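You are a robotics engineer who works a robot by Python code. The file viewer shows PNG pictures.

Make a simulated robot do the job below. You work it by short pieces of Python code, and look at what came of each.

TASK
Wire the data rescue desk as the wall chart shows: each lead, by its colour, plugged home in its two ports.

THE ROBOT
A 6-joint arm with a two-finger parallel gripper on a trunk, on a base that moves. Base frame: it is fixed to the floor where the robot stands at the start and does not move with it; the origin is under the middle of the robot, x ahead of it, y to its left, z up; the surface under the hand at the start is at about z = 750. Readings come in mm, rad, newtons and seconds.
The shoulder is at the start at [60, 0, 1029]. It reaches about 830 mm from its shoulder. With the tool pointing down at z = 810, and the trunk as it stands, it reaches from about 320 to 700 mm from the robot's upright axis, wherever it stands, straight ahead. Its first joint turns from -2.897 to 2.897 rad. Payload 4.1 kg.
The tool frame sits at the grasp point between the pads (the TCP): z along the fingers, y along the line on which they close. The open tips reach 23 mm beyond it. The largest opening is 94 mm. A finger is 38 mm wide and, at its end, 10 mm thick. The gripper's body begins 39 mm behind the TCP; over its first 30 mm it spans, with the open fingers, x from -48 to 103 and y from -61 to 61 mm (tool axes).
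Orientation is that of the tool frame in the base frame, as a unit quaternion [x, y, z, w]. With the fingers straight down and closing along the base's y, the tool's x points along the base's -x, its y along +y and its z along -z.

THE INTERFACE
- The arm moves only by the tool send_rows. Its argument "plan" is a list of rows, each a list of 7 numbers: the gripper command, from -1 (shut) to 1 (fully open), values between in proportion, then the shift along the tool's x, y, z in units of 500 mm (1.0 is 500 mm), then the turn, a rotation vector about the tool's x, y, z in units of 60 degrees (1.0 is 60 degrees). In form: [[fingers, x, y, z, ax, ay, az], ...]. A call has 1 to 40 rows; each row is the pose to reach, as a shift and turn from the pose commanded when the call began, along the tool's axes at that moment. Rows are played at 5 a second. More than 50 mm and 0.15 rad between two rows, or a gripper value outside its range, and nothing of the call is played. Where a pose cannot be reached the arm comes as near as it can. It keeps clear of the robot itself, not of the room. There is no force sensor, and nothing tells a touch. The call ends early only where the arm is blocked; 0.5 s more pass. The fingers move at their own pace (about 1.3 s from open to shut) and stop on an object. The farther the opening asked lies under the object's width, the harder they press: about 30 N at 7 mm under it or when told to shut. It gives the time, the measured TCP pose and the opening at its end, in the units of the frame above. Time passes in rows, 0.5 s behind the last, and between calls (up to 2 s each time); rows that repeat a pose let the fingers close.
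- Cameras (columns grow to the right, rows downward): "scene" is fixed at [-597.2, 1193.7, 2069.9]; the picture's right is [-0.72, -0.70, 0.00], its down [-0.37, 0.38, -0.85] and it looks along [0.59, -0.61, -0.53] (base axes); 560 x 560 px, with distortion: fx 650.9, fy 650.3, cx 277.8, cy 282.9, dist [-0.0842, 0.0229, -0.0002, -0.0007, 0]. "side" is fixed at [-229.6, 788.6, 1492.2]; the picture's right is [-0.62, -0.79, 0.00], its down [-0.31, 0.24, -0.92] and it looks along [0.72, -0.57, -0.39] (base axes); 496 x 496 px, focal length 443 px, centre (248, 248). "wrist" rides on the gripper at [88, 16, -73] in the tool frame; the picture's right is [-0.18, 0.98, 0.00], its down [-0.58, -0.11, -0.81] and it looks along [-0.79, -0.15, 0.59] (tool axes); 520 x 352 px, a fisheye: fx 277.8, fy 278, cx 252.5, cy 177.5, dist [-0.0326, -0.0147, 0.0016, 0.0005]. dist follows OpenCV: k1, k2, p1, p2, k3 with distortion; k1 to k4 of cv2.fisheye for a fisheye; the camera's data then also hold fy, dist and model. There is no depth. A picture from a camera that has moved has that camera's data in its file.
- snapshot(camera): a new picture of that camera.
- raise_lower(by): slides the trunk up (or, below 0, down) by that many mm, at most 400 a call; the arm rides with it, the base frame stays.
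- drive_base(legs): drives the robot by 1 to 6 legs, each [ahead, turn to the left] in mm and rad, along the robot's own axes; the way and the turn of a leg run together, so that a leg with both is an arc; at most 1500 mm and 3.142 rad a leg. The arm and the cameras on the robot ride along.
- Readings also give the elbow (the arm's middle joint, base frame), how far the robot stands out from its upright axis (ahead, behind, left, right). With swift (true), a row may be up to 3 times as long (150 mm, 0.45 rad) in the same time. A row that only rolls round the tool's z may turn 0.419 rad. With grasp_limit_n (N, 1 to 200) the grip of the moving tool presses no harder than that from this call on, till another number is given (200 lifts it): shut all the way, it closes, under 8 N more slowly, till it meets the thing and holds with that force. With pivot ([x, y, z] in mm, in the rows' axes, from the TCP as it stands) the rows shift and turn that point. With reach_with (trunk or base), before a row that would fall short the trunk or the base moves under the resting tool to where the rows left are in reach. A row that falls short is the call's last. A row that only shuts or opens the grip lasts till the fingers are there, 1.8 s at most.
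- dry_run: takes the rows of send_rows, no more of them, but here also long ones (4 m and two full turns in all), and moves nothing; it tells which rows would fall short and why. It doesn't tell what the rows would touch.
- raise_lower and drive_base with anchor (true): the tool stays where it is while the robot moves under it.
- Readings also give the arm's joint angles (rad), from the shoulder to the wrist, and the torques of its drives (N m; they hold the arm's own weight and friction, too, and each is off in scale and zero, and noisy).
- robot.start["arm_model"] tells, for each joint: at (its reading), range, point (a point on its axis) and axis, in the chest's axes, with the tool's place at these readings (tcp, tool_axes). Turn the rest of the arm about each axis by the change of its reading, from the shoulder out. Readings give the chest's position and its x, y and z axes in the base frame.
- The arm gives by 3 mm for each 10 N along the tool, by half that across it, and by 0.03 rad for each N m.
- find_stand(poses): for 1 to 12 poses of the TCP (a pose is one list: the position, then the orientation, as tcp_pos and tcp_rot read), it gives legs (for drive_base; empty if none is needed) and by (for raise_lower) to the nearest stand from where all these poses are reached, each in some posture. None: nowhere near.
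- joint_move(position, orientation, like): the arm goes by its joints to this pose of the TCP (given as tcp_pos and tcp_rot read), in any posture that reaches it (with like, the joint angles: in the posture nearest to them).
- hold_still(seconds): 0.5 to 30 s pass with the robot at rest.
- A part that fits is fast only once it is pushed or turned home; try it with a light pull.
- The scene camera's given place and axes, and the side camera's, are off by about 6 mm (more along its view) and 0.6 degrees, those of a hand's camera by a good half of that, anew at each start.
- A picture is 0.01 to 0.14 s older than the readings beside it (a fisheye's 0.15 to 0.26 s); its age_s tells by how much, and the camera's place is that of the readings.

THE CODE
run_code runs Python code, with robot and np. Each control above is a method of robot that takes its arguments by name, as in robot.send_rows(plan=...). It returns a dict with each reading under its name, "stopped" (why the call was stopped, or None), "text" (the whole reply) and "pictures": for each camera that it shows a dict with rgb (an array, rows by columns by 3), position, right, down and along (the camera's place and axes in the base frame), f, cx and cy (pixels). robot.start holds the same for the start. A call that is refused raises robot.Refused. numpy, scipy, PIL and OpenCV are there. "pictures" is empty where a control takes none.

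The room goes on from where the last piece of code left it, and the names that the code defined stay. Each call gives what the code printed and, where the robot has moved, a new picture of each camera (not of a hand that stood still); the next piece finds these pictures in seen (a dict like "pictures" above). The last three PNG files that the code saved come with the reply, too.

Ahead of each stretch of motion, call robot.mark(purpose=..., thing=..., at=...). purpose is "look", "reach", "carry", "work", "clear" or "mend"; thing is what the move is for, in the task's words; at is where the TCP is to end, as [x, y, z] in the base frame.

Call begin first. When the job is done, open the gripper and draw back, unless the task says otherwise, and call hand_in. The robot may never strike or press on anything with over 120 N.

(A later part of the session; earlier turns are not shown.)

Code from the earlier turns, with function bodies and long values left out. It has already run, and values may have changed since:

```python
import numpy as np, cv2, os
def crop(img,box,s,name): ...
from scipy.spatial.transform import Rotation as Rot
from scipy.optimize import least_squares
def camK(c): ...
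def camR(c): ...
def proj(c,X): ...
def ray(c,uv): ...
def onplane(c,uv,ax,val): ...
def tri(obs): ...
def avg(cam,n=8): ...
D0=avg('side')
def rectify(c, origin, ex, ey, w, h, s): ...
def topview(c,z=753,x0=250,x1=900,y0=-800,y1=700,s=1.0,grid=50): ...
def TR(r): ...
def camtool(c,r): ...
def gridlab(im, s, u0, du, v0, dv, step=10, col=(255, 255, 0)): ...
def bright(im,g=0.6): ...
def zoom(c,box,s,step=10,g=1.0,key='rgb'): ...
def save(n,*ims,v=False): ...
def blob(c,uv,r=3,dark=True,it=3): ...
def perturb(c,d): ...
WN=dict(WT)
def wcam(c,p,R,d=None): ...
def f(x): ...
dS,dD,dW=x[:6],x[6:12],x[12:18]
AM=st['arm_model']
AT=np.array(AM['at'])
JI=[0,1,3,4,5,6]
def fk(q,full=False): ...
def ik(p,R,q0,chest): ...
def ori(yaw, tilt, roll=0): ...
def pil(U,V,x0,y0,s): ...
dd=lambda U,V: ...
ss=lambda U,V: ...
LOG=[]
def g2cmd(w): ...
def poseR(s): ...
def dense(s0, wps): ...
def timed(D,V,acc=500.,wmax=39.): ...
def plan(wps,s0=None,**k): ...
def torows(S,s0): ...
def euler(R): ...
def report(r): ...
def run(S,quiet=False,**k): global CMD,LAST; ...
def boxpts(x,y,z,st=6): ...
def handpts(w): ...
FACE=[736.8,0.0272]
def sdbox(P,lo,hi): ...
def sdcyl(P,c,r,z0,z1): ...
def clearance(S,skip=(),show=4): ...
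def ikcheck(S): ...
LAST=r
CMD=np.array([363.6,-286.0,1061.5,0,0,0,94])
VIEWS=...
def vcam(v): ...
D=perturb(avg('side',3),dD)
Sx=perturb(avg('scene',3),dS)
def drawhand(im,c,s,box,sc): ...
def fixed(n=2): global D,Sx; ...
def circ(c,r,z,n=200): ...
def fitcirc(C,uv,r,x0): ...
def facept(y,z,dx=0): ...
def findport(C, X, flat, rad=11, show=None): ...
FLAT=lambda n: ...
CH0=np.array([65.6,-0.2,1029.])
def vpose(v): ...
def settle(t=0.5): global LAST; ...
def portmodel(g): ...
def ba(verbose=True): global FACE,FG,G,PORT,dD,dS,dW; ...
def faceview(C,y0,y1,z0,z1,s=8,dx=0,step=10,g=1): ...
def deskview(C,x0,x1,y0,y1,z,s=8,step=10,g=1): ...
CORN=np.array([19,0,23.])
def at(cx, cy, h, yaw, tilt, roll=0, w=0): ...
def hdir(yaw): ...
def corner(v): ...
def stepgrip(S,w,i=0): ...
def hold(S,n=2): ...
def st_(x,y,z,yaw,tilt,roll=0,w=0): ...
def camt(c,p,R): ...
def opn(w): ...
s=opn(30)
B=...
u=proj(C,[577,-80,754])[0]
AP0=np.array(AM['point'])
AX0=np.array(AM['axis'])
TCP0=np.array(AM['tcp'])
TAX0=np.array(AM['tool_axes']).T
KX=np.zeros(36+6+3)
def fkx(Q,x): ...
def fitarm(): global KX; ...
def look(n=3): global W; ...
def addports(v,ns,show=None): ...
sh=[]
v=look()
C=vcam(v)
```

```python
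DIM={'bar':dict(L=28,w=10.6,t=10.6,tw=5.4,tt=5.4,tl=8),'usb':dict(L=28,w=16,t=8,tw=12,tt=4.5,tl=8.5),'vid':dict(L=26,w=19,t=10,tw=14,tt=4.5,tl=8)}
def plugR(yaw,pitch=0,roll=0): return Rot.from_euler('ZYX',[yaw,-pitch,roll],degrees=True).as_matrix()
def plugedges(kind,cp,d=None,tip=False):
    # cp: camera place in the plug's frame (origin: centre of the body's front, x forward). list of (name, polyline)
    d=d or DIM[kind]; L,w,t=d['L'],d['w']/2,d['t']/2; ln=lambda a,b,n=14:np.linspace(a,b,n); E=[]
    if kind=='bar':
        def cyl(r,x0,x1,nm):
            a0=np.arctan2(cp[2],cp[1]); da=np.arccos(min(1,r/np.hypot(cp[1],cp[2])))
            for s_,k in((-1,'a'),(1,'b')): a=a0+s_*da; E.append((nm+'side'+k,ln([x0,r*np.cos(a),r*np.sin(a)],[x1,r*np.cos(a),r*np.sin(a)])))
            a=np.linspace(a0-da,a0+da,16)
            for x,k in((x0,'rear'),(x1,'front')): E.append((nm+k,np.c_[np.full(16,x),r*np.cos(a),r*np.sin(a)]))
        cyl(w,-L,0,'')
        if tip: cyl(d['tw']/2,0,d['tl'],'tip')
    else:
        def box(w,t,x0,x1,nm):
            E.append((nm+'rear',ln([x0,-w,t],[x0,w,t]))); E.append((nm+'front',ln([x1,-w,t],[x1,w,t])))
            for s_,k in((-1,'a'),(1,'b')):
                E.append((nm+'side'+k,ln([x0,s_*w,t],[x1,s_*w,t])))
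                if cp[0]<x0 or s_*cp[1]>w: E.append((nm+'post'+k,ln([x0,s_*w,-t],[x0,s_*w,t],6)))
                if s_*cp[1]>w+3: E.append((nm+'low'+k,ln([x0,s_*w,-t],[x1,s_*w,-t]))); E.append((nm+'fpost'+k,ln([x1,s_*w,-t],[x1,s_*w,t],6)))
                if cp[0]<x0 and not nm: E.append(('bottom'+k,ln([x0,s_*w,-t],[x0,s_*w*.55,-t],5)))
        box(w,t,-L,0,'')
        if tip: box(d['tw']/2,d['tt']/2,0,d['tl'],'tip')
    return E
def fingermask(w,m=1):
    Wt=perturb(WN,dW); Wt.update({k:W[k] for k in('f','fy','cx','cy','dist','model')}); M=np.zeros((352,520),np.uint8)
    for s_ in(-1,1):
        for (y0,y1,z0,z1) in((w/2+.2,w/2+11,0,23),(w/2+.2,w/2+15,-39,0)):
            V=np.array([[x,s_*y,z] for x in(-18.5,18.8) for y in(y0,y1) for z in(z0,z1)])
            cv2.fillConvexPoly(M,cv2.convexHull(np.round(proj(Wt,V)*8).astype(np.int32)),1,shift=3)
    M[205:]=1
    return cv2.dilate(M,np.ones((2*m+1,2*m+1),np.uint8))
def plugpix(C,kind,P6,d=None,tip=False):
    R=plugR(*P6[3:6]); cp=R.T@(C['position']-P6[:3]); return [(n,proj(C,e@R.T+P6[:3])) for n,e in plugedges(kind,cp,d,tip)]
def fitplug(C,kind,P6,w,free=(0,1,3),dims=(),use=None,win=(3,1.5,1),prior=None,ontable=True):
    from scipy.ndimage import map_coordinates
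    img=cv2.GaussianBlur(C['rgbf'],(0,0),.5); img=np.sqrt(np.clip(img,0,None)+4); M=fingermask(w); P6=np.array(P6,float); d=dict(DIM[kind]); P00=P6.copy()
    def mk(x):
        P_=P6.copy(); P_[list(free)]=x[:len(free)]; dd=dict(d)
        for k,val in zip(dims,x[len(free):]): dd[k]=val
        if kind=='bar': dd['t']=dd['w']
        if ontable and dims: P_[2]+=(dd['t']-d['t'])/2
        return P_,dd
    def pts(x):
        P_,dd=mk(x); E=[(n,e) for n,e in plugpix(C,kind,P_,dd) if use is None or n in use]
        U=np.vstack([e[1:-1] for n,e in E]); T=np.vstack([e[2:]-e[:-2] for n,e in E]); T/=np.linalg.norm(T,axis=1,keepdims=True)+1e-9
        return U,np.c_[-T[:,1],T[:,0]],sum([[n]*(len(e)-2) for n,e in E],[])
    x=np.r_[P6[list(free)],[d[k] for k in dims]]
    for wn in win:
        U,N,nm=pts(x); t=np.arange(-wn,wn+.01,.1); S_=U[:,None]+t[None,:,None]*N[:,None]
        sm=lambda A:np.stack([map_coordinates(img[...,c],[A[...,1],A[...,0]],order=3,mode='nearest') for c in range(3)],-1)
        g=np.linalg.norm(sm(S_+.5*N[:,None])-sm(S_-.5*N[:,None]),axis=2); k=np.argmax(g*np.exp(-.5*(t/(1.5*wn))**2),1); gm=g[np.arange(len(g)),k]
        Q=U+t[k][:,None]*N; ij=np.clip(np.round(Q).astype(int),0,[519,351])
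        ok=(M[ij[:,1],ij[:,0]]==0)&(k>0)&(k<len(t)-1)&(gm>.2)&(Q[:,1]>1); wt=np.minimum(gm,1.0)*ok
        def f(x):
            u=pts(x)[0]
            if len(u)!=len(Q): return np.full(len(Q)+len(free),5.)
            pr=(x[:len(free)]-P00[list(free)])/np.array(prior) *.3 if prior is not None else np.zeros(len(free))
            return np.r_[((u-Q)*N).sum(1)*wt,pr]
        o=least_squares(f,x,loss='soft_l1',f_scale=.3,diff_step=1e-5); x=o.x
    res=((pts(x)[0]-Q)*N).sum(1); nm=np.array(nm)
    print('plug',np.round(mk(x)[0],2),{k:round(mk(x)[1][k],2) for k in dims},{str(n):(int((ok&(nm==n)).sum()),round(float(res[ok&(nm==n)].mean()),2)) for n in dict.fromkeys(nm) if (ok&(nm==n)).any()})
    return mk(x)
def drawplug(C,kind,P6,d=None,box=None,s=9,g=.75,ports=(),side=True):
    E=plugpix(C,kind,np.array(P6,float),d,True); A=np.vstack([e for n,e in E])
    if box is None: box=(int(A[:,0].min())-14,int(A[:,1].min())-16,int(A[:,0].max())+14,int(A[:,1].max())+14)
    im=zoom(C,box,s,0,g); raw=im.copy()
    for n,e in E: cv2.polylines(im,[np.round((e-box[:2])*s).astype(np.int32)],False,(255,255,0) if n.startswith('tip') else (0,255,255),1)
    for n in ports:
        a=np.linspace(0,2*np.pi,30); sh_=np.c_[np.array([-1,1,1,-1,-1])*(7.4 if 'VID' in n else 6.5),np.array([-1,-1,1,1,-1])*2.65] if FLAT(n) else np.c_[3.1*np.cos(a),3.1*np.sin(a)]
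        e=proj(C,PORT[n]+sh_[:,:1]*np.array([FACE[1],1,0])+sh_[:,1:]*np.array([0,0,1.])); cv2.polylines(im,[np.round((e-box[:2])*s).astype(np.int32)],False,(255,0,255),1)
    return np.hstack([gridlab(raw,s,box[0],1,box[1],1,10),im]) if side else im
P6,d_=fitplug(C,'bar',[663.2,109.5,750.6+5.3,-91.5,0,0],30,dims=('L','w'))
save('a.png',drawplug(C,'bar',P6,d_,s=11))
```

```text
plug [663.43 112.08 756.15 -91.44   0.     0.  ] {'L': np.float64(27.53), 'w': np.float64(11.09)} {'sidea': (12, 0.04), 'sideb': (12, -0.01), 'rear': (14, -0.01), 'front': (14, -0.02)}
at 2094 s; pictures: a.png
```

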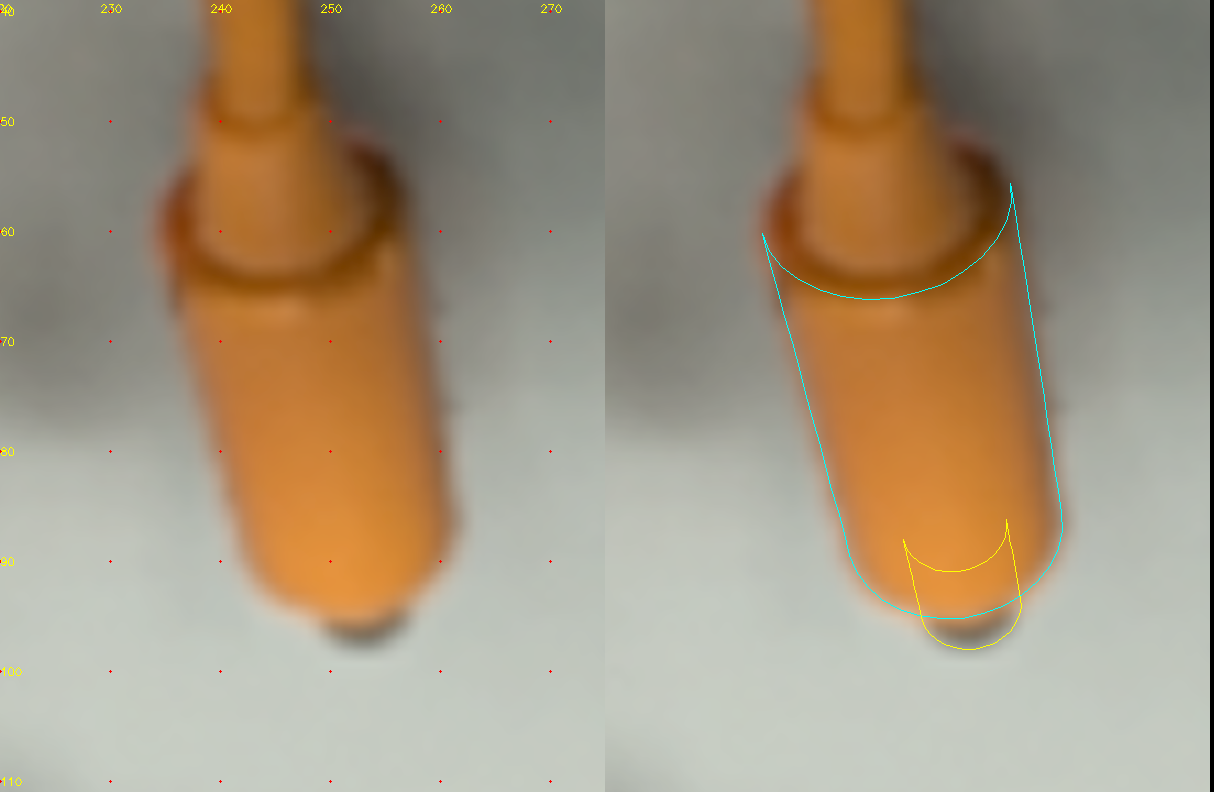

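```python
DIM['bar'].update(L=27.7,w=11,t=11); ZT=750.6
def err(v): p,R=vpose(v); return np.r_[p-v['cmd'][:3],(euler(R)-v['cmd'][3:6]+180)%360-180]
def grasp_state(P6,a,tilt,w,h=-1.4,e=None):
    c=P6[:3]-a*hdir(P6[3]); s=at(c[0],c[1],h,P6[3],tilt,0,w)
    if e is not None: s[:2]-=e[:2]*.7
    return s
def inhand(v,P6):
    p,R=vpose(v); c=p+R@CORN; hd=hdir(euler(R)[0]); dlt=P6[:3]-c; print('a',round(dlt@hd,2),'side',round(dlt@np.array([-hd[1],hd[0],0]),2),'h',round(dlt[2],2),'corner z',round(c[2],2))
g=grasp_state(P6,36.8,22,22,e=err(v)); A=stepgrip(plan([(g,55,0)]),22); s=g.copy(); s[6]=0
clearance(A); run(np.vstack([A,g,s])); settle(); v=look(); C=vcam(v)
P7,_=fitplug(C,'bar',P6,11,free=(0,1,3),prior=(3,3,3)); inhand(v,P7)
save('a.png',drawplug(C,'bar',P7,s=11))
```

```text
clear: [(('finger', 'table'), -1.4, 3), (('rail', 'shelf'), 25.3, 2), (('rail', 'lower'), 29.6, 3), (('rail', 'monbase'), 30.6, 0)] rows 4
t 2095.4 stopped None | tcp [663.4 140.1 778.1] [-91.51  22.26  -0.12] open 10.3 | read-cmd [-0.3 -0.7  0.5] [-0.07  0.26 -0.12] | q [-0.367  1.124  1.145 -0.408  1.066  2.199] tq [  0.19 -18.87  -5.84  -0.43   0.31   0.02]
t 2095.9 stopped None | tcp [663.4 140.1 778.1] [-91.51  22.26  -0.12] open 10.3 | read-cmd [-0.3 -0.7  0.5] [-0.07  0.26 -0.12] | q [-0.367  1.124  1.145 -0.408  1.066  2.199] tq [ 1.00e-02 -1.89e+01 -6.25e+00 -4.40e-01  3.30e-01 -2.00e-02]
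view 17 cam-cmd [ 0.2 -1.2  0.6] fk-cmd [-0.8  0.2  0. ] [-0.11  0.16 -0.14]
plug [663.02 112.51 756.15 -89.52   0.     0.  ] {} {'sideb': (8, -0.06), 'rear': (7, 0.05), 'front': (4, -0.35)}
a 37.43 side 0.9 h 6.96 corner z 749.19
at 2096 s; pictures: scene, wrist, side, a.png
```

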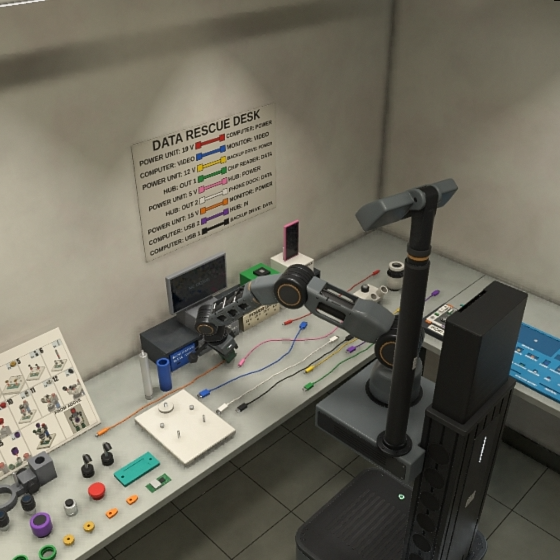

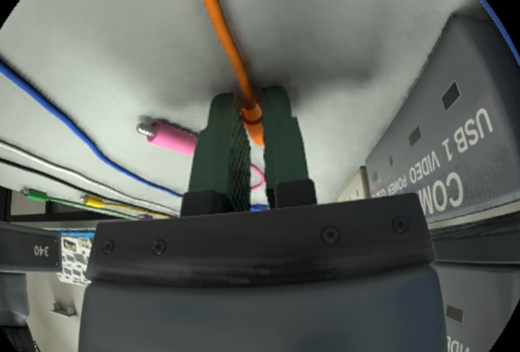

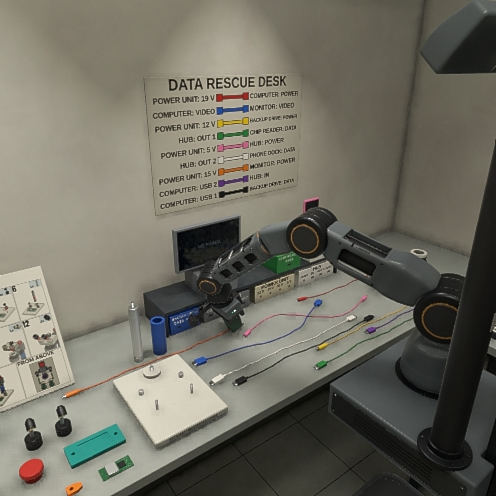

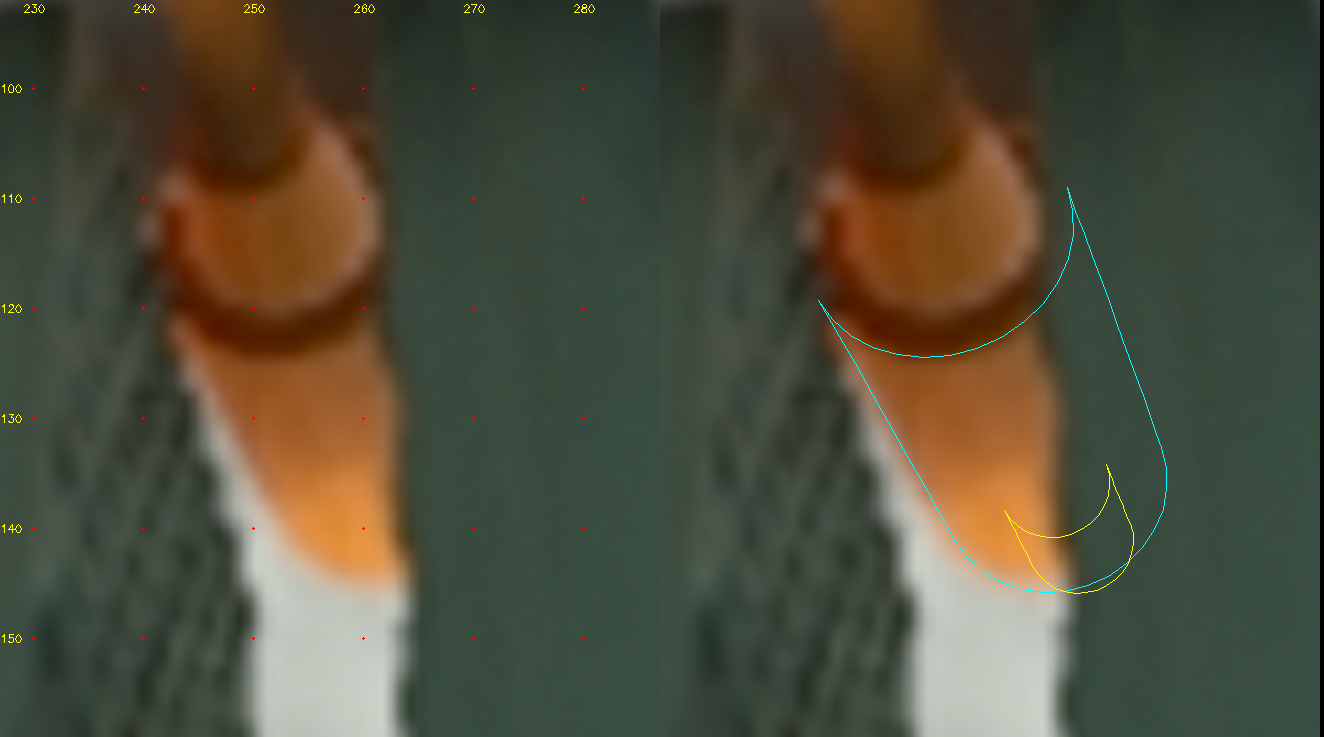

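```python
addports(v,['C_USBa','C_VID']); ba(False); print(v['dp']); C=vcam(v); P7,_=fitplug(C,'bar',P7,11,free=(0,1,3),prior=(3,3,3)); inhand(v,P7)
def totool(v,P6):
    p,R=vpose(v); return R.T@(P6[:3]-p),R.T@plugR(*P6[3:6])
def fromtool(v,H):
    p,R=vpose(v); e=Rot.from_matrix(R@H[1]).as_euler('ZYX',degrees=True); return np.r_[p+R@H[0],e[0],-e[1],e[2]]
HOLD=totool(v,P7); Wg=W
robot.mark(purpose='carry',thing='orange lead: move its plug out of the way of COMPUTER VIDEO',at=at(660,229,0,-91,22)[:3].tolist())
S=plan([(at(663,160,8,-91,22),60,10),(at(660,229,8,-91,22),80,0)]); run(S); settle(); v=look(); C=vcam(v); fixed(1)
P8,_=fitplug(C,'bar',fromtool(v,HOLD),11,free=(2,3,4),prior=(2,3,5)); inhand(v,P8)
save('a.png',drawplug(C,'bar',fromtool(v,HOLD),s=11))
save('b.png',topview(Sx,754,520,800,0,700,2),topview(D,754,520,800,0,700,2),v=True)
```

```text
C_USBa [ 0.54 -0.83] [12.8  5.4]  | C_VID [ 0.4  -0.84] [14.4  5.4]  | 
mount [-1.67 -1.69 -0.64] [-0.18  0.04 -0.13] sd [0.51 0.2  0.76] [0.06 0.06 0.06] fingers [18.92 18.19 22.88  0.83] rms 0.72
G [0.027, 41.006, 770.891, 853.059, -0.523, 274.43, -0.477, 166.921, -0.361, -24.723, -0.269, -216.709, -0.357, 146.169, -0.183, -144.271, -0.373, -294.057] sd [0.0, 0.1, 0.82, 0.81, 0.57, 0.87, 0.31, 0.64, 0.37, 0.55, 0.47, 0.4, 0.38, 0.71, 0.53, 0.65, 0.61, 0.43]
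[-0.0055512  -0.21483896  0.63076355]
plug [662.79 112.64 756.15 -87.23   0.     0.  ] {} {'sideb': (6, 0.15), 'rear': (6, -0.01), 'front': (4, 0.05)}
a 37.08 side 0.66 h 6.33 corner z 749.82
t 2097.7 stopped None | tcp [658.3 219.5 788.3] [-91.18  22.02  -0.1 ] open 10.3 | read-cmd [-1.5 -0.5  1.3] [-0.18  0.02 -0.1 ] | q [-0.49   1.206  0.944 -0.358  1.21   2.246] tq [ 2.00e-01 -1.95e+01 -6.74e+00 -4.20e-01  1.50e-01 -1.00e-02]
t 2098.3 stopped None | tcp [658.4 219.5 788.1] [-91.18  22.02  -0.1 ] open 10.3 | read-cmd [-1.4 -0.5  1.1] [-0.18  0.02 -0.1 ] | q [-0.49   1.206  0.944 -0.358  1.21   2.246] tq [-1.300e-01 -2.017e+01 -6.620e+00 -4.600e-01  2.900e-01 -1.000e-02]
view 18 cam-cmd [-2.  -0.5  0.4] fk-cmd [-1.4 -1.   0.4] [-0.18  0.11 -0.1 ]
plug [ 6.5851e+02  1.9082e+02  7.6524e+02 -8.6530e+01 -6.1000e-01  4.0000e-02] {} {'sideb': (5, 0.07), 'rear': (7, 0.04), 'front': (4, 0.01)}
a 37.09 side 0.66 h 6.3 corner z 758.94
at 2098 s; pictures: scene, wrist, side, a.png, b.png
```

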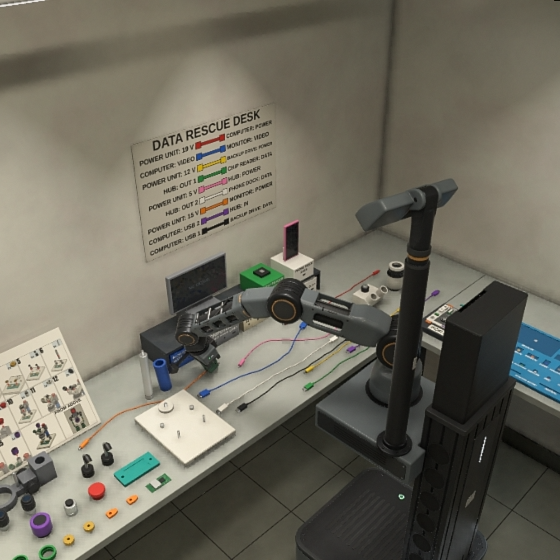

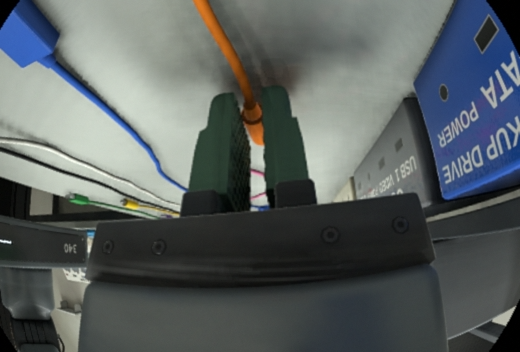

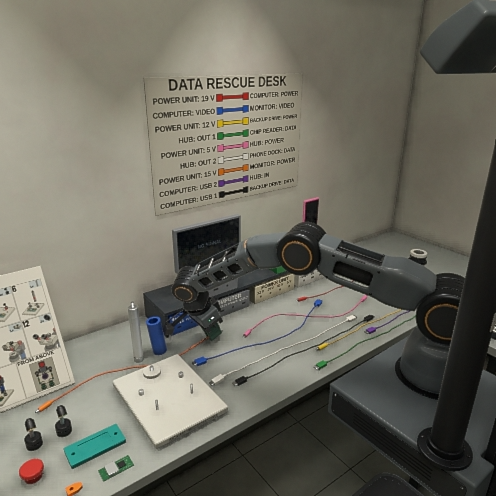

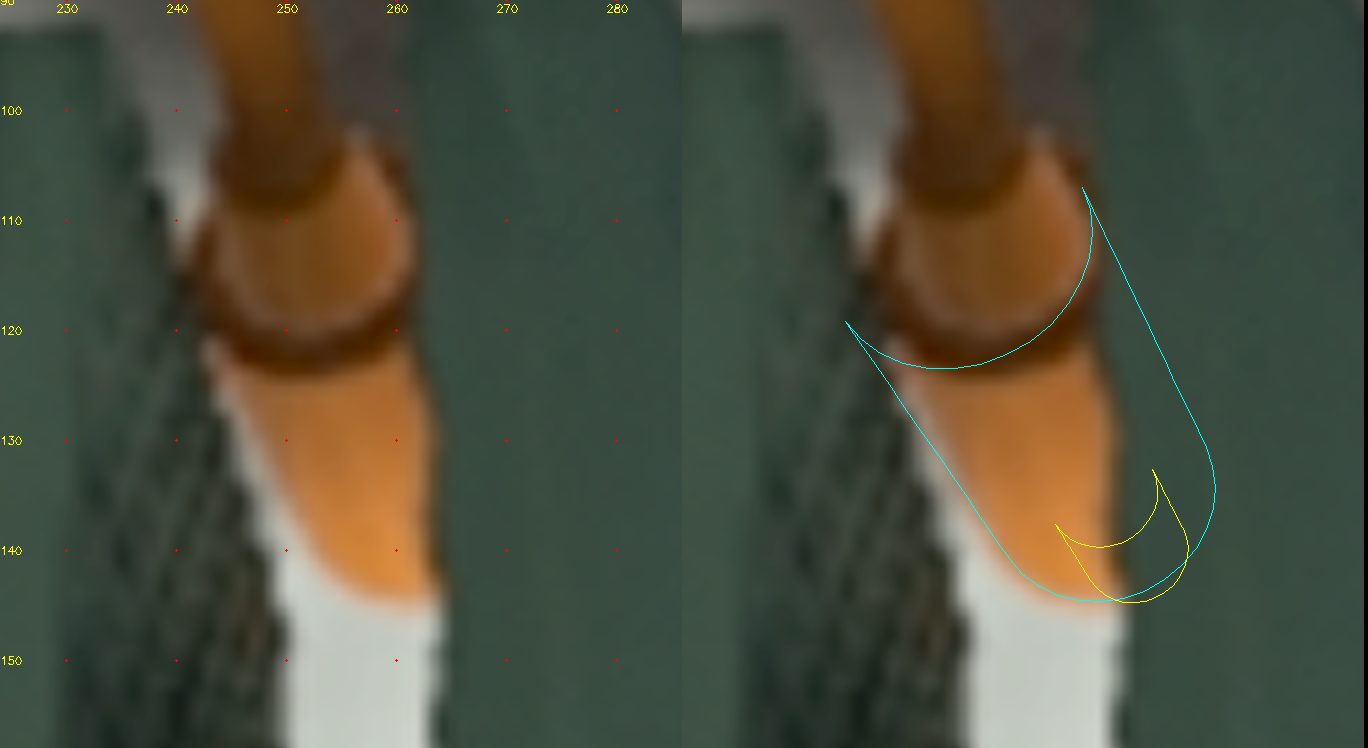

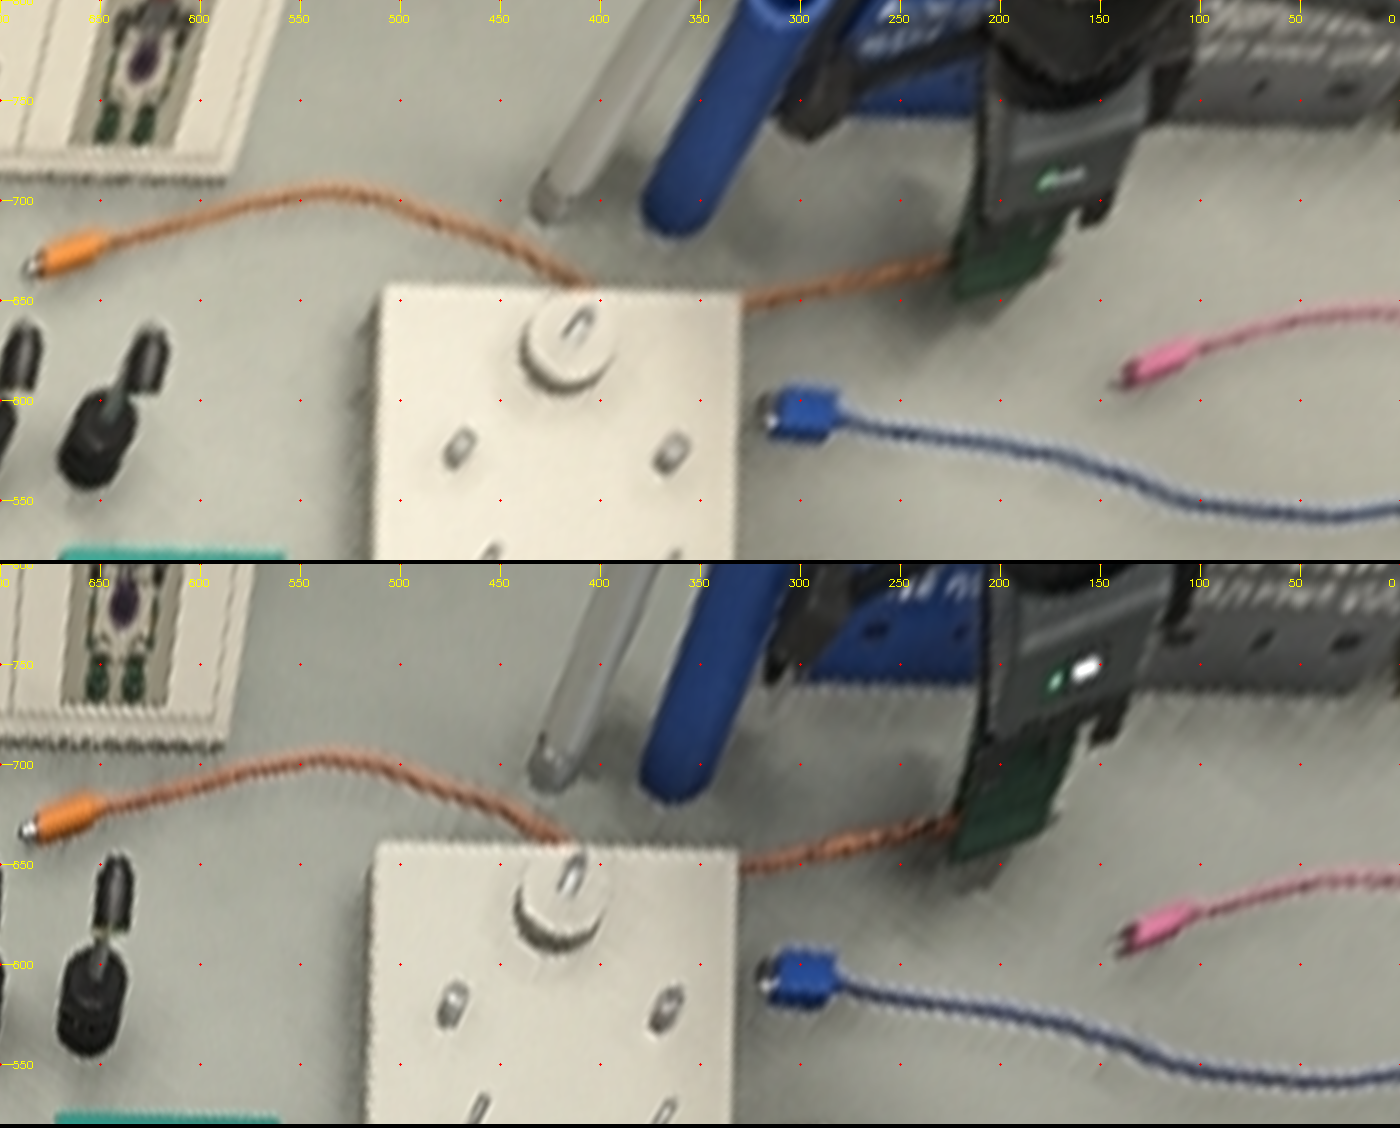

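```python
def nominal(v,a,h,tilt0,side=0,dyaw=0,pitch=0):
    R0=ori(0,tilt0); H=(CORN+R0.T@np.array([a,side,h]),R0.T@plugR(dyaw,pitch)); return H
addports(v,['BD_DATA','BD_PWR','C_USBa'])
C=vcam(v)
save('a.png',drawplug(C,'bar',fromtool(v,nominal(v,37.3,6.6,22.1)),s=11,g=.6),drawplug(vcam(VIEWS[13]),'usb',fromtool(VIEWS[13],nominal(v,38.8,4.3,20)),s=8,g=.6),v=True)
```

```text
BD_DATA [-0.36  0.78] [13.   5.5]  | BD_PWR [-0.29  0.64] [6.4 6.3]  | C_USBa [0.09 0.4 ] [13.   5.6]  |
at 2098 s; pictures: a.png
```

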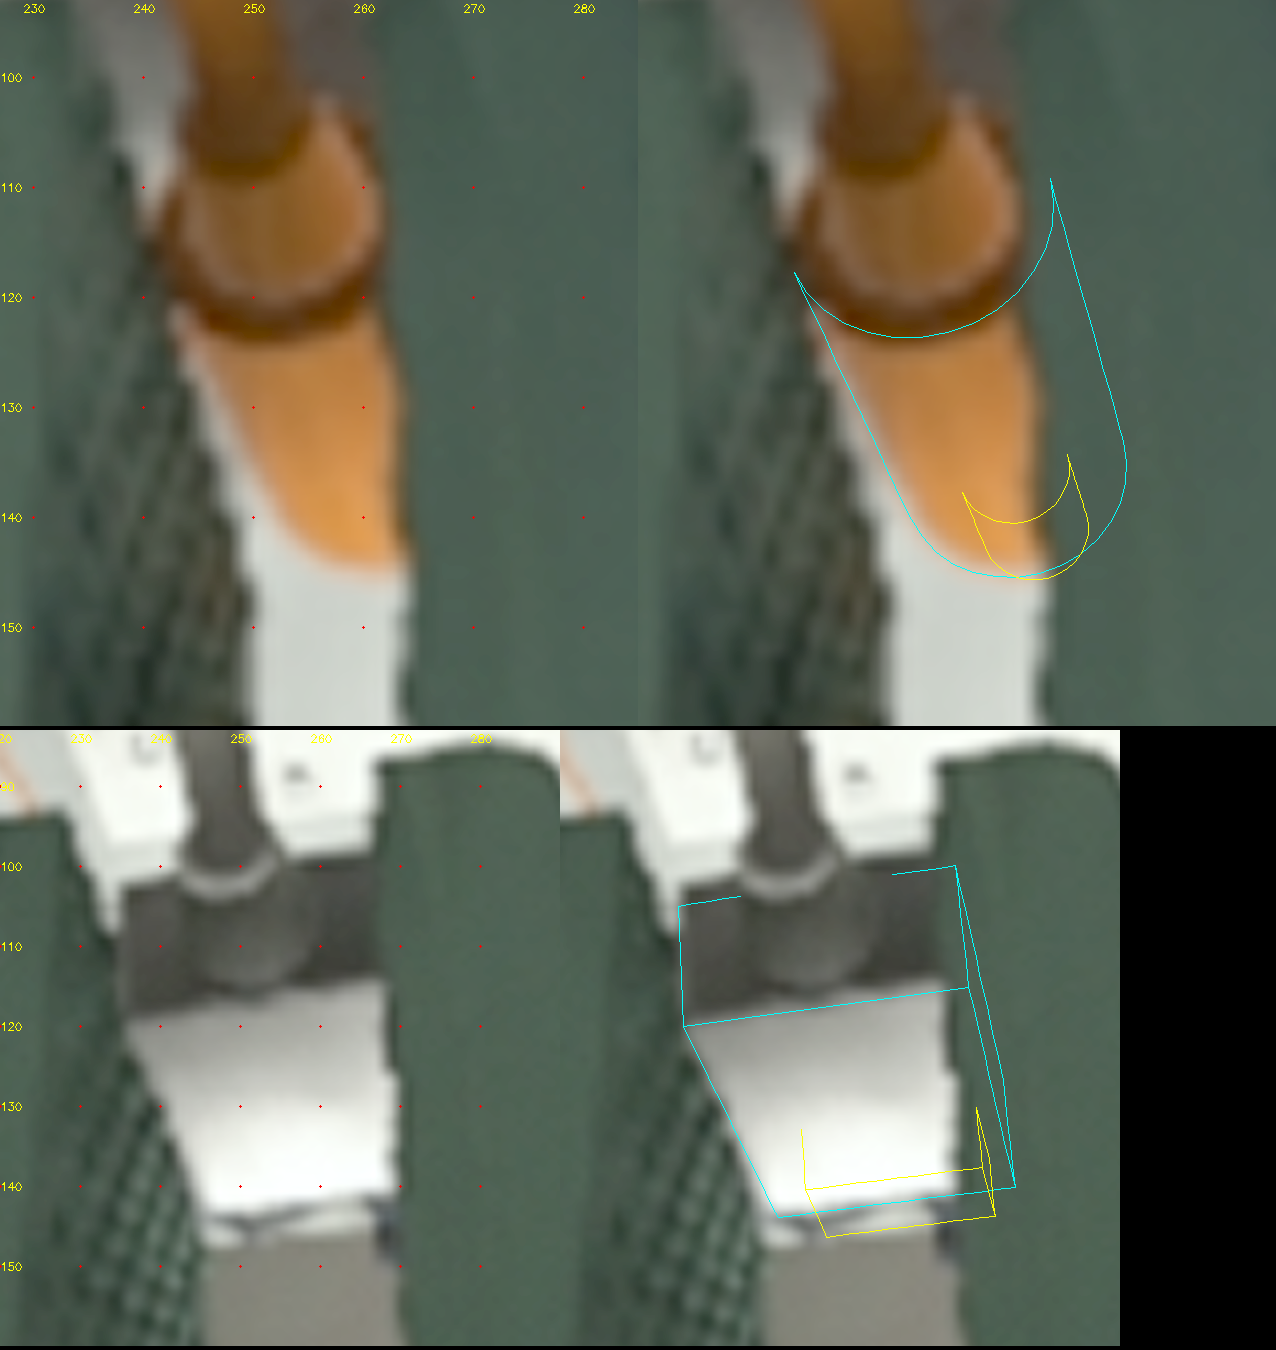

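```python
DIM['usb'].update(t=9,tl=7.5)
A=plan([(at(660,229,-0.6,-91,22),40,0)]); s=A[-1].copy(); s[6]=24
B=plan([(at(655,222,45,-88,22,0,24),150,25),(at(600,60,85,-80,20,0,24),230,40),(at(585,-75,75,-72,16,0,24),200,0)],s0=s); B=stepgrip(B,36,3)
clearance(B); ikcheck(B)
run(np.vstack([A,s]),quiet=True)
robot.mark(purpose='reach',thing='blue or pink lead, whichever lies on top',at=B[-1][:3].tolist())
run(B,quiet=True); settle(); v=look(); C=vcam(v); fixed(1)
u=proj(C,[577,-80,754])[0]; print(u)
save('a.png',zoom(W,(140,0,380,170),5,10,.8))
```

```text
clear: [(('cam', 'bluetube'), -7.9, 0), (('finger', 'table'), 8.1, 0), (('cam', 'fixture'), 29.4, 0), (('rail', 'shelf'), 32.4, 0)] rows 11
ik err 0.0 qmin [-0.49  0.61  0.95 -0.48  0.62  1.53] qmax [ 0.09  1.2   1.84 -0.36  1.2   2.24] maxstep [0.09 0.13 0.19 0.03 0.1  0.12]
t 2102.4 stopped None | tcp [586.  -89.4 854.2] [-72.13  16.17   0.26] open 36.5 | read-cmd [-2.7 -3.1  1.3] [-0.13  0.17  0.26] | q [ 0.094  0.613  1.852 -0.457  0.609  1.532] tq [  0.16 -14.3   -5.46  -0.4    0.02   0.03]
view 19 cam-cmd [-0.2 -1.9  0.8] fk-cmd [-1.1 -2.6  0.3] [0.02 0.1  0.2 ]
[229.76178737   2.34420352]
at 2102 s; pictures: scene, wrist, side, a.png
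```

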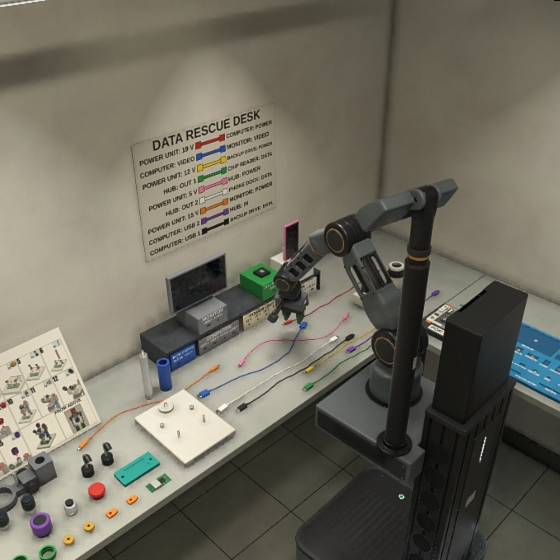

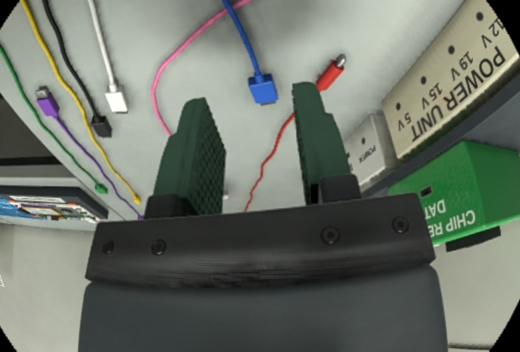

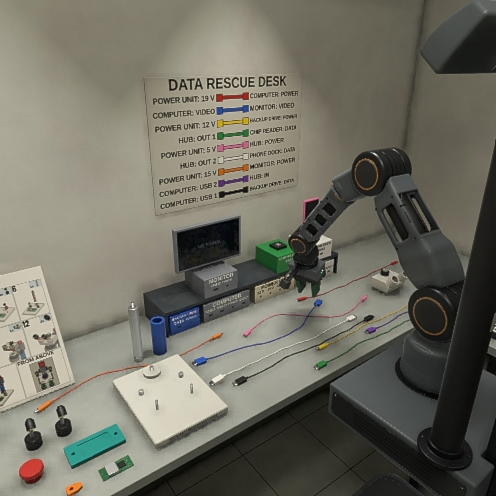

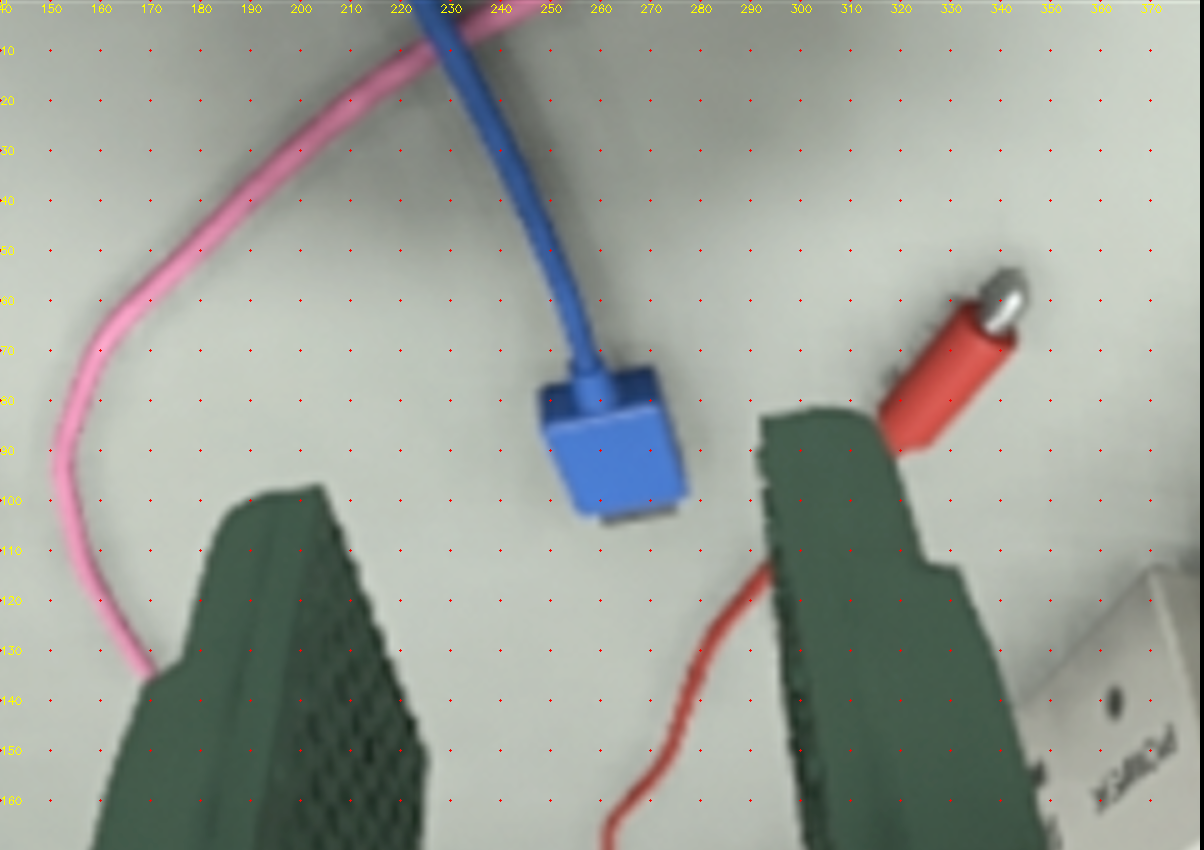

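```python
addports(v,['PU1','PU2','PU3','PU4','H_PWR']); fitarm(); ba(False); C=vcam(v)
P6,d_=fitplug(C,'vid',[616,-176,ZT+5,-71,0,0],36,dims=('L','w','t'),win=(4,2,1))
P62,d2=fitplug(vcam(VIEWS[2]),'vid',P6,94,dims=('L','w','t'),win=(2,1))
fixed(3)
save('a.png',drawplug(C,'vid',P6,d_,s=11),drawplug(vcam(VIEWS[2]),'vid',P62,d2,s=10),v=True)
save('b.png',zoom(D0,(120,290,180,370),8,10),zoom(D,(120,290,180,370),8,10))
```

```text
PU1 [ 0.04 -0.39] [7.  6.9]  | PU2 [-0.11 -0.37] [6.9 6.8]  | PU3 [-0.27 -0.35] [6.9 6.7]  | PU4 [-0.37 -0.35] [6.6 6.7]  | H_PWR [-0.86 -0.43] [7. 7.]  | 
arm fit 32 17 pos rms 0.61 -> 0.51 rot 0.0012 cam 0.76
mount [-1.74 -1.7  -0.57] [-0.2  -0.   -0.12] sd [0.49 0.19 0.76] [0.05 0.06 0.05] fingers [18.8  18.3  22.87  0.83] rms 0.71
G [0.027, 40.991, 771.306, 853.437, -0.259, 273.806, -0.432, 166.73, -0.398, -24.856, -0.295, -216.754, -0.33, 145.904, -0.242, -144.388, -0.525, -294.069] sd [0.0, 0.08, 0.8, 0.8, 0.42, 0.6, 0.28, 0.56, 0.34, 0.47, 0.42, 0.37, 0.37, 0.63, 0.51, 0.61, 0.6, 0.4]
plug [ 618.25 -180.84  754.68  -68.33    0.      0.  ] {'L': np.float64(30.93), 'w': np.float64(19.41), 't': np.float64(8.16)} {'rear': (12, -0.04), 'front': (10, -0.01), 'sidea': (12, -0.01), 'posta': (4, 0.11), 'bottoma': (3, 0.03), 'sideb': (11, 0.51), 'postb': (4, -0.11), 'lowb': (12, -0.21), 'fpostb': (3, -0.33), 'bottomb': (3, -0.05)}
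plug [ 618.95 -179.84  753.6   -68.86    0.      0.  ] {'L': np.float64(24.75), 'w': np.float64(19.52), 't': np.float64(7.84)} {'rear': (2, -0.21), 'front': (8, 0.12), 'sidea': (12, 0.0), 'posta': (1, 0.81), 'lowa': (11, 0.0), 'fposta': (3, -0.15), 'sideb': (11, -0.0)}
at 2102 s; pictures: a.png, b.png
```

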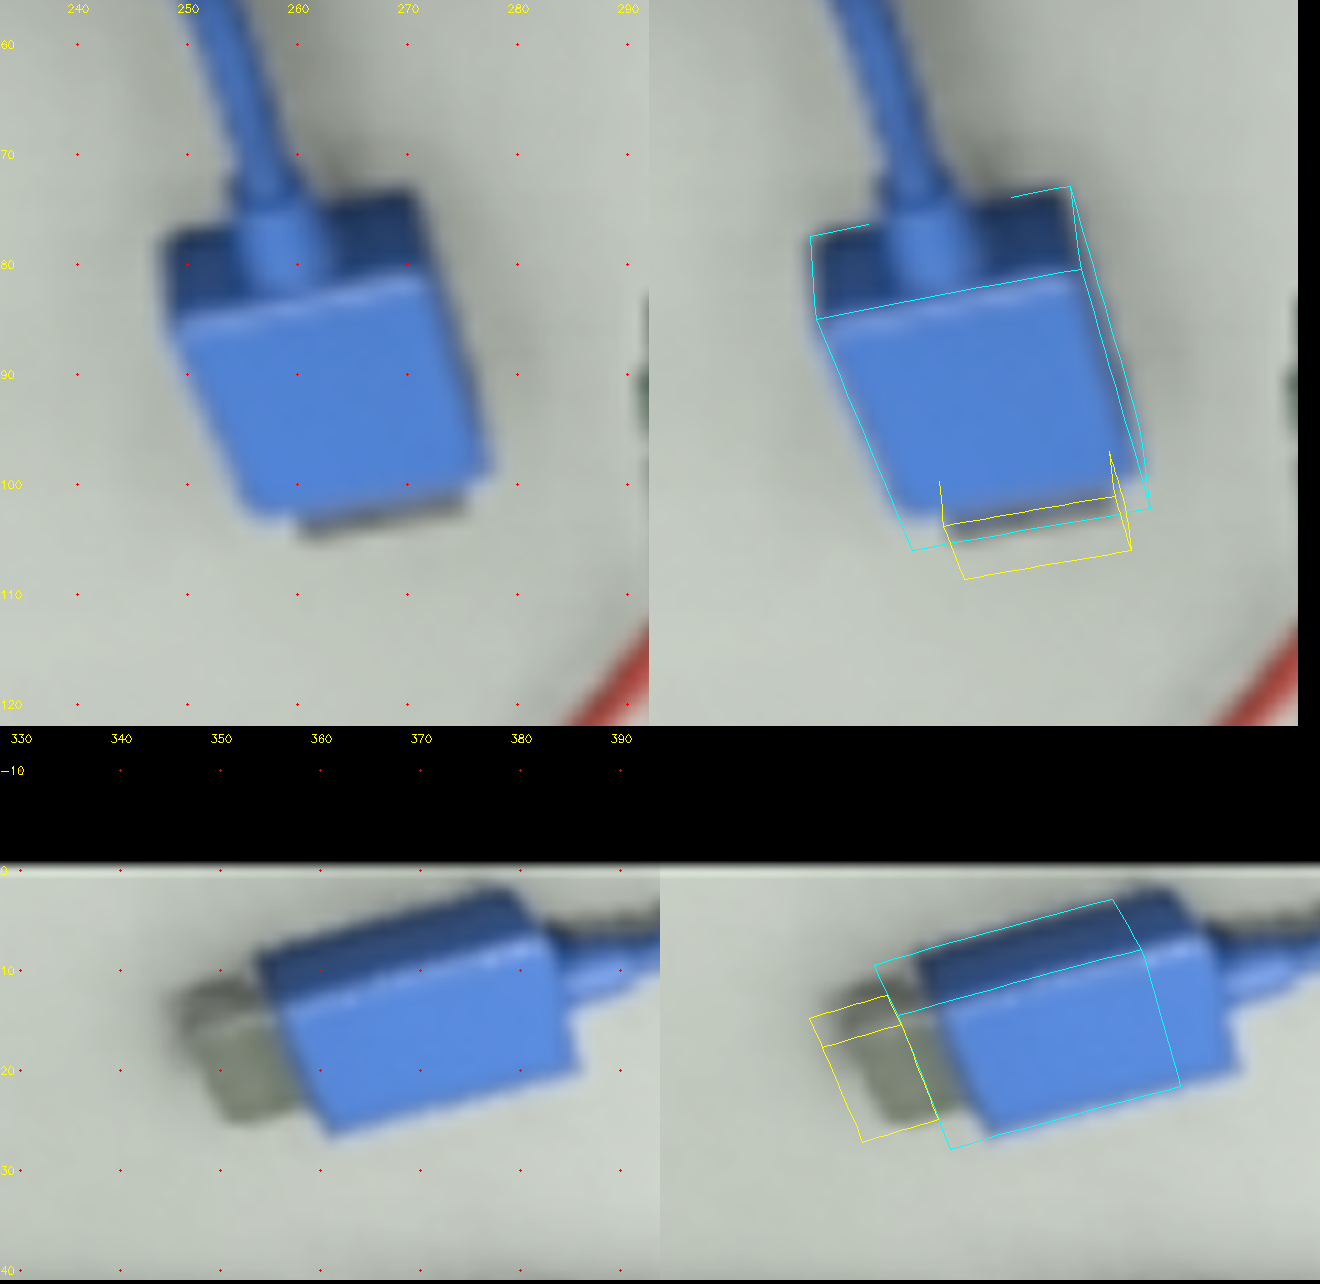

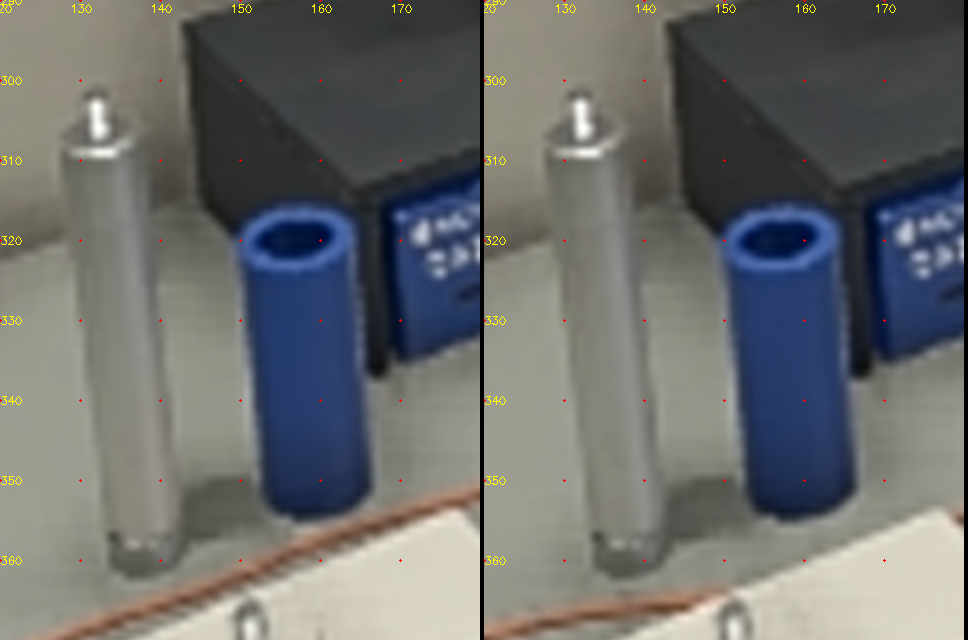

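```python
_pe=plugedges
def plugedges(kind,cp,d=None,tip=False):
    d=d or DIM[kind]; E=_pe(kind,cp,d,tip)
    if kind!='bar' and not tip:
        w,t=d['w']/2,d['t']/2; tw=d['tw']/2; E=[e for e in E if e[0]!='front']
        for s_,k in((-1,'a'),(1,'b')): E.append(('front'+k,np.linspace([0,s_*w,t],[0,s_*(tw+.3),t],5)))
        E.append(('tipfront',np.linspace([d['tl'],-tw+1,d['tt']/2],[d['tl'],tw-1,d['tt']/2],10)))
    return E
DIM['vid'].update(L=27,w=19.6,t=8.6,tl=8)
ZT=750.8
P6,d_=fitplug(C,'vid',[616.8,-177.2,ZT+4.3,-68.5,0,0],36,dims=('L','w','t','tl'),win=(1.5,1,1))
P62,d2=fitplug(vcam(VIEWS[2]),'vid',P6,94,dims=('L','w','t','tl'),win=(2,1))
save('a.png',drawplug(C,'vid',P6,d_,s=11),drawplug(vcam(VIEWS[2]),'vid',P62,d2,s=10),v=True)
```

```text
plug [ 616.54 -176.35  754.87  -68.25    0.      0.  ] {'L': np.float64(26.32), 'w': np.float64(19.51), 't': np.float64(8.13), 'tl': np.float64(7.14)} {'rear': (12, -0.04), 'sidea': (12, -0.06), 'posta': (4, 0.18), 'bottoma': (3, 0.03), 'sideb': (12, 0.47), 'postb': (4, -0.12), 'lowb': (12, -0.24), 'fpostb': (4, -0.19), 'bottomb': (3, -0.06), 'fronta': (3, 0.04), 'frontb': (3, 0.06), 'tipfront': (8, 0.0)}
plug [ 617.   -176.74  754.46  -68.31    0.      0.  ] {'L': np.float64(27.63), 'w': np.float64(19.48), 't': np.float64(7.8), 'tl': np.float64(9.0)} {'rear': (12, 0.15), 'sidea': (12, -0.02), 'posta': (4, -0.26), 'lowa': (12, -0.0), 'fposta': (4, 0.08), 'sideb': (12, -0.0), 'fronta': (3, -0.27), 'frontb': (3, -0.12), 'tipfront': (8, 0.01)}
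at 2102 s; pictures: a.png
```

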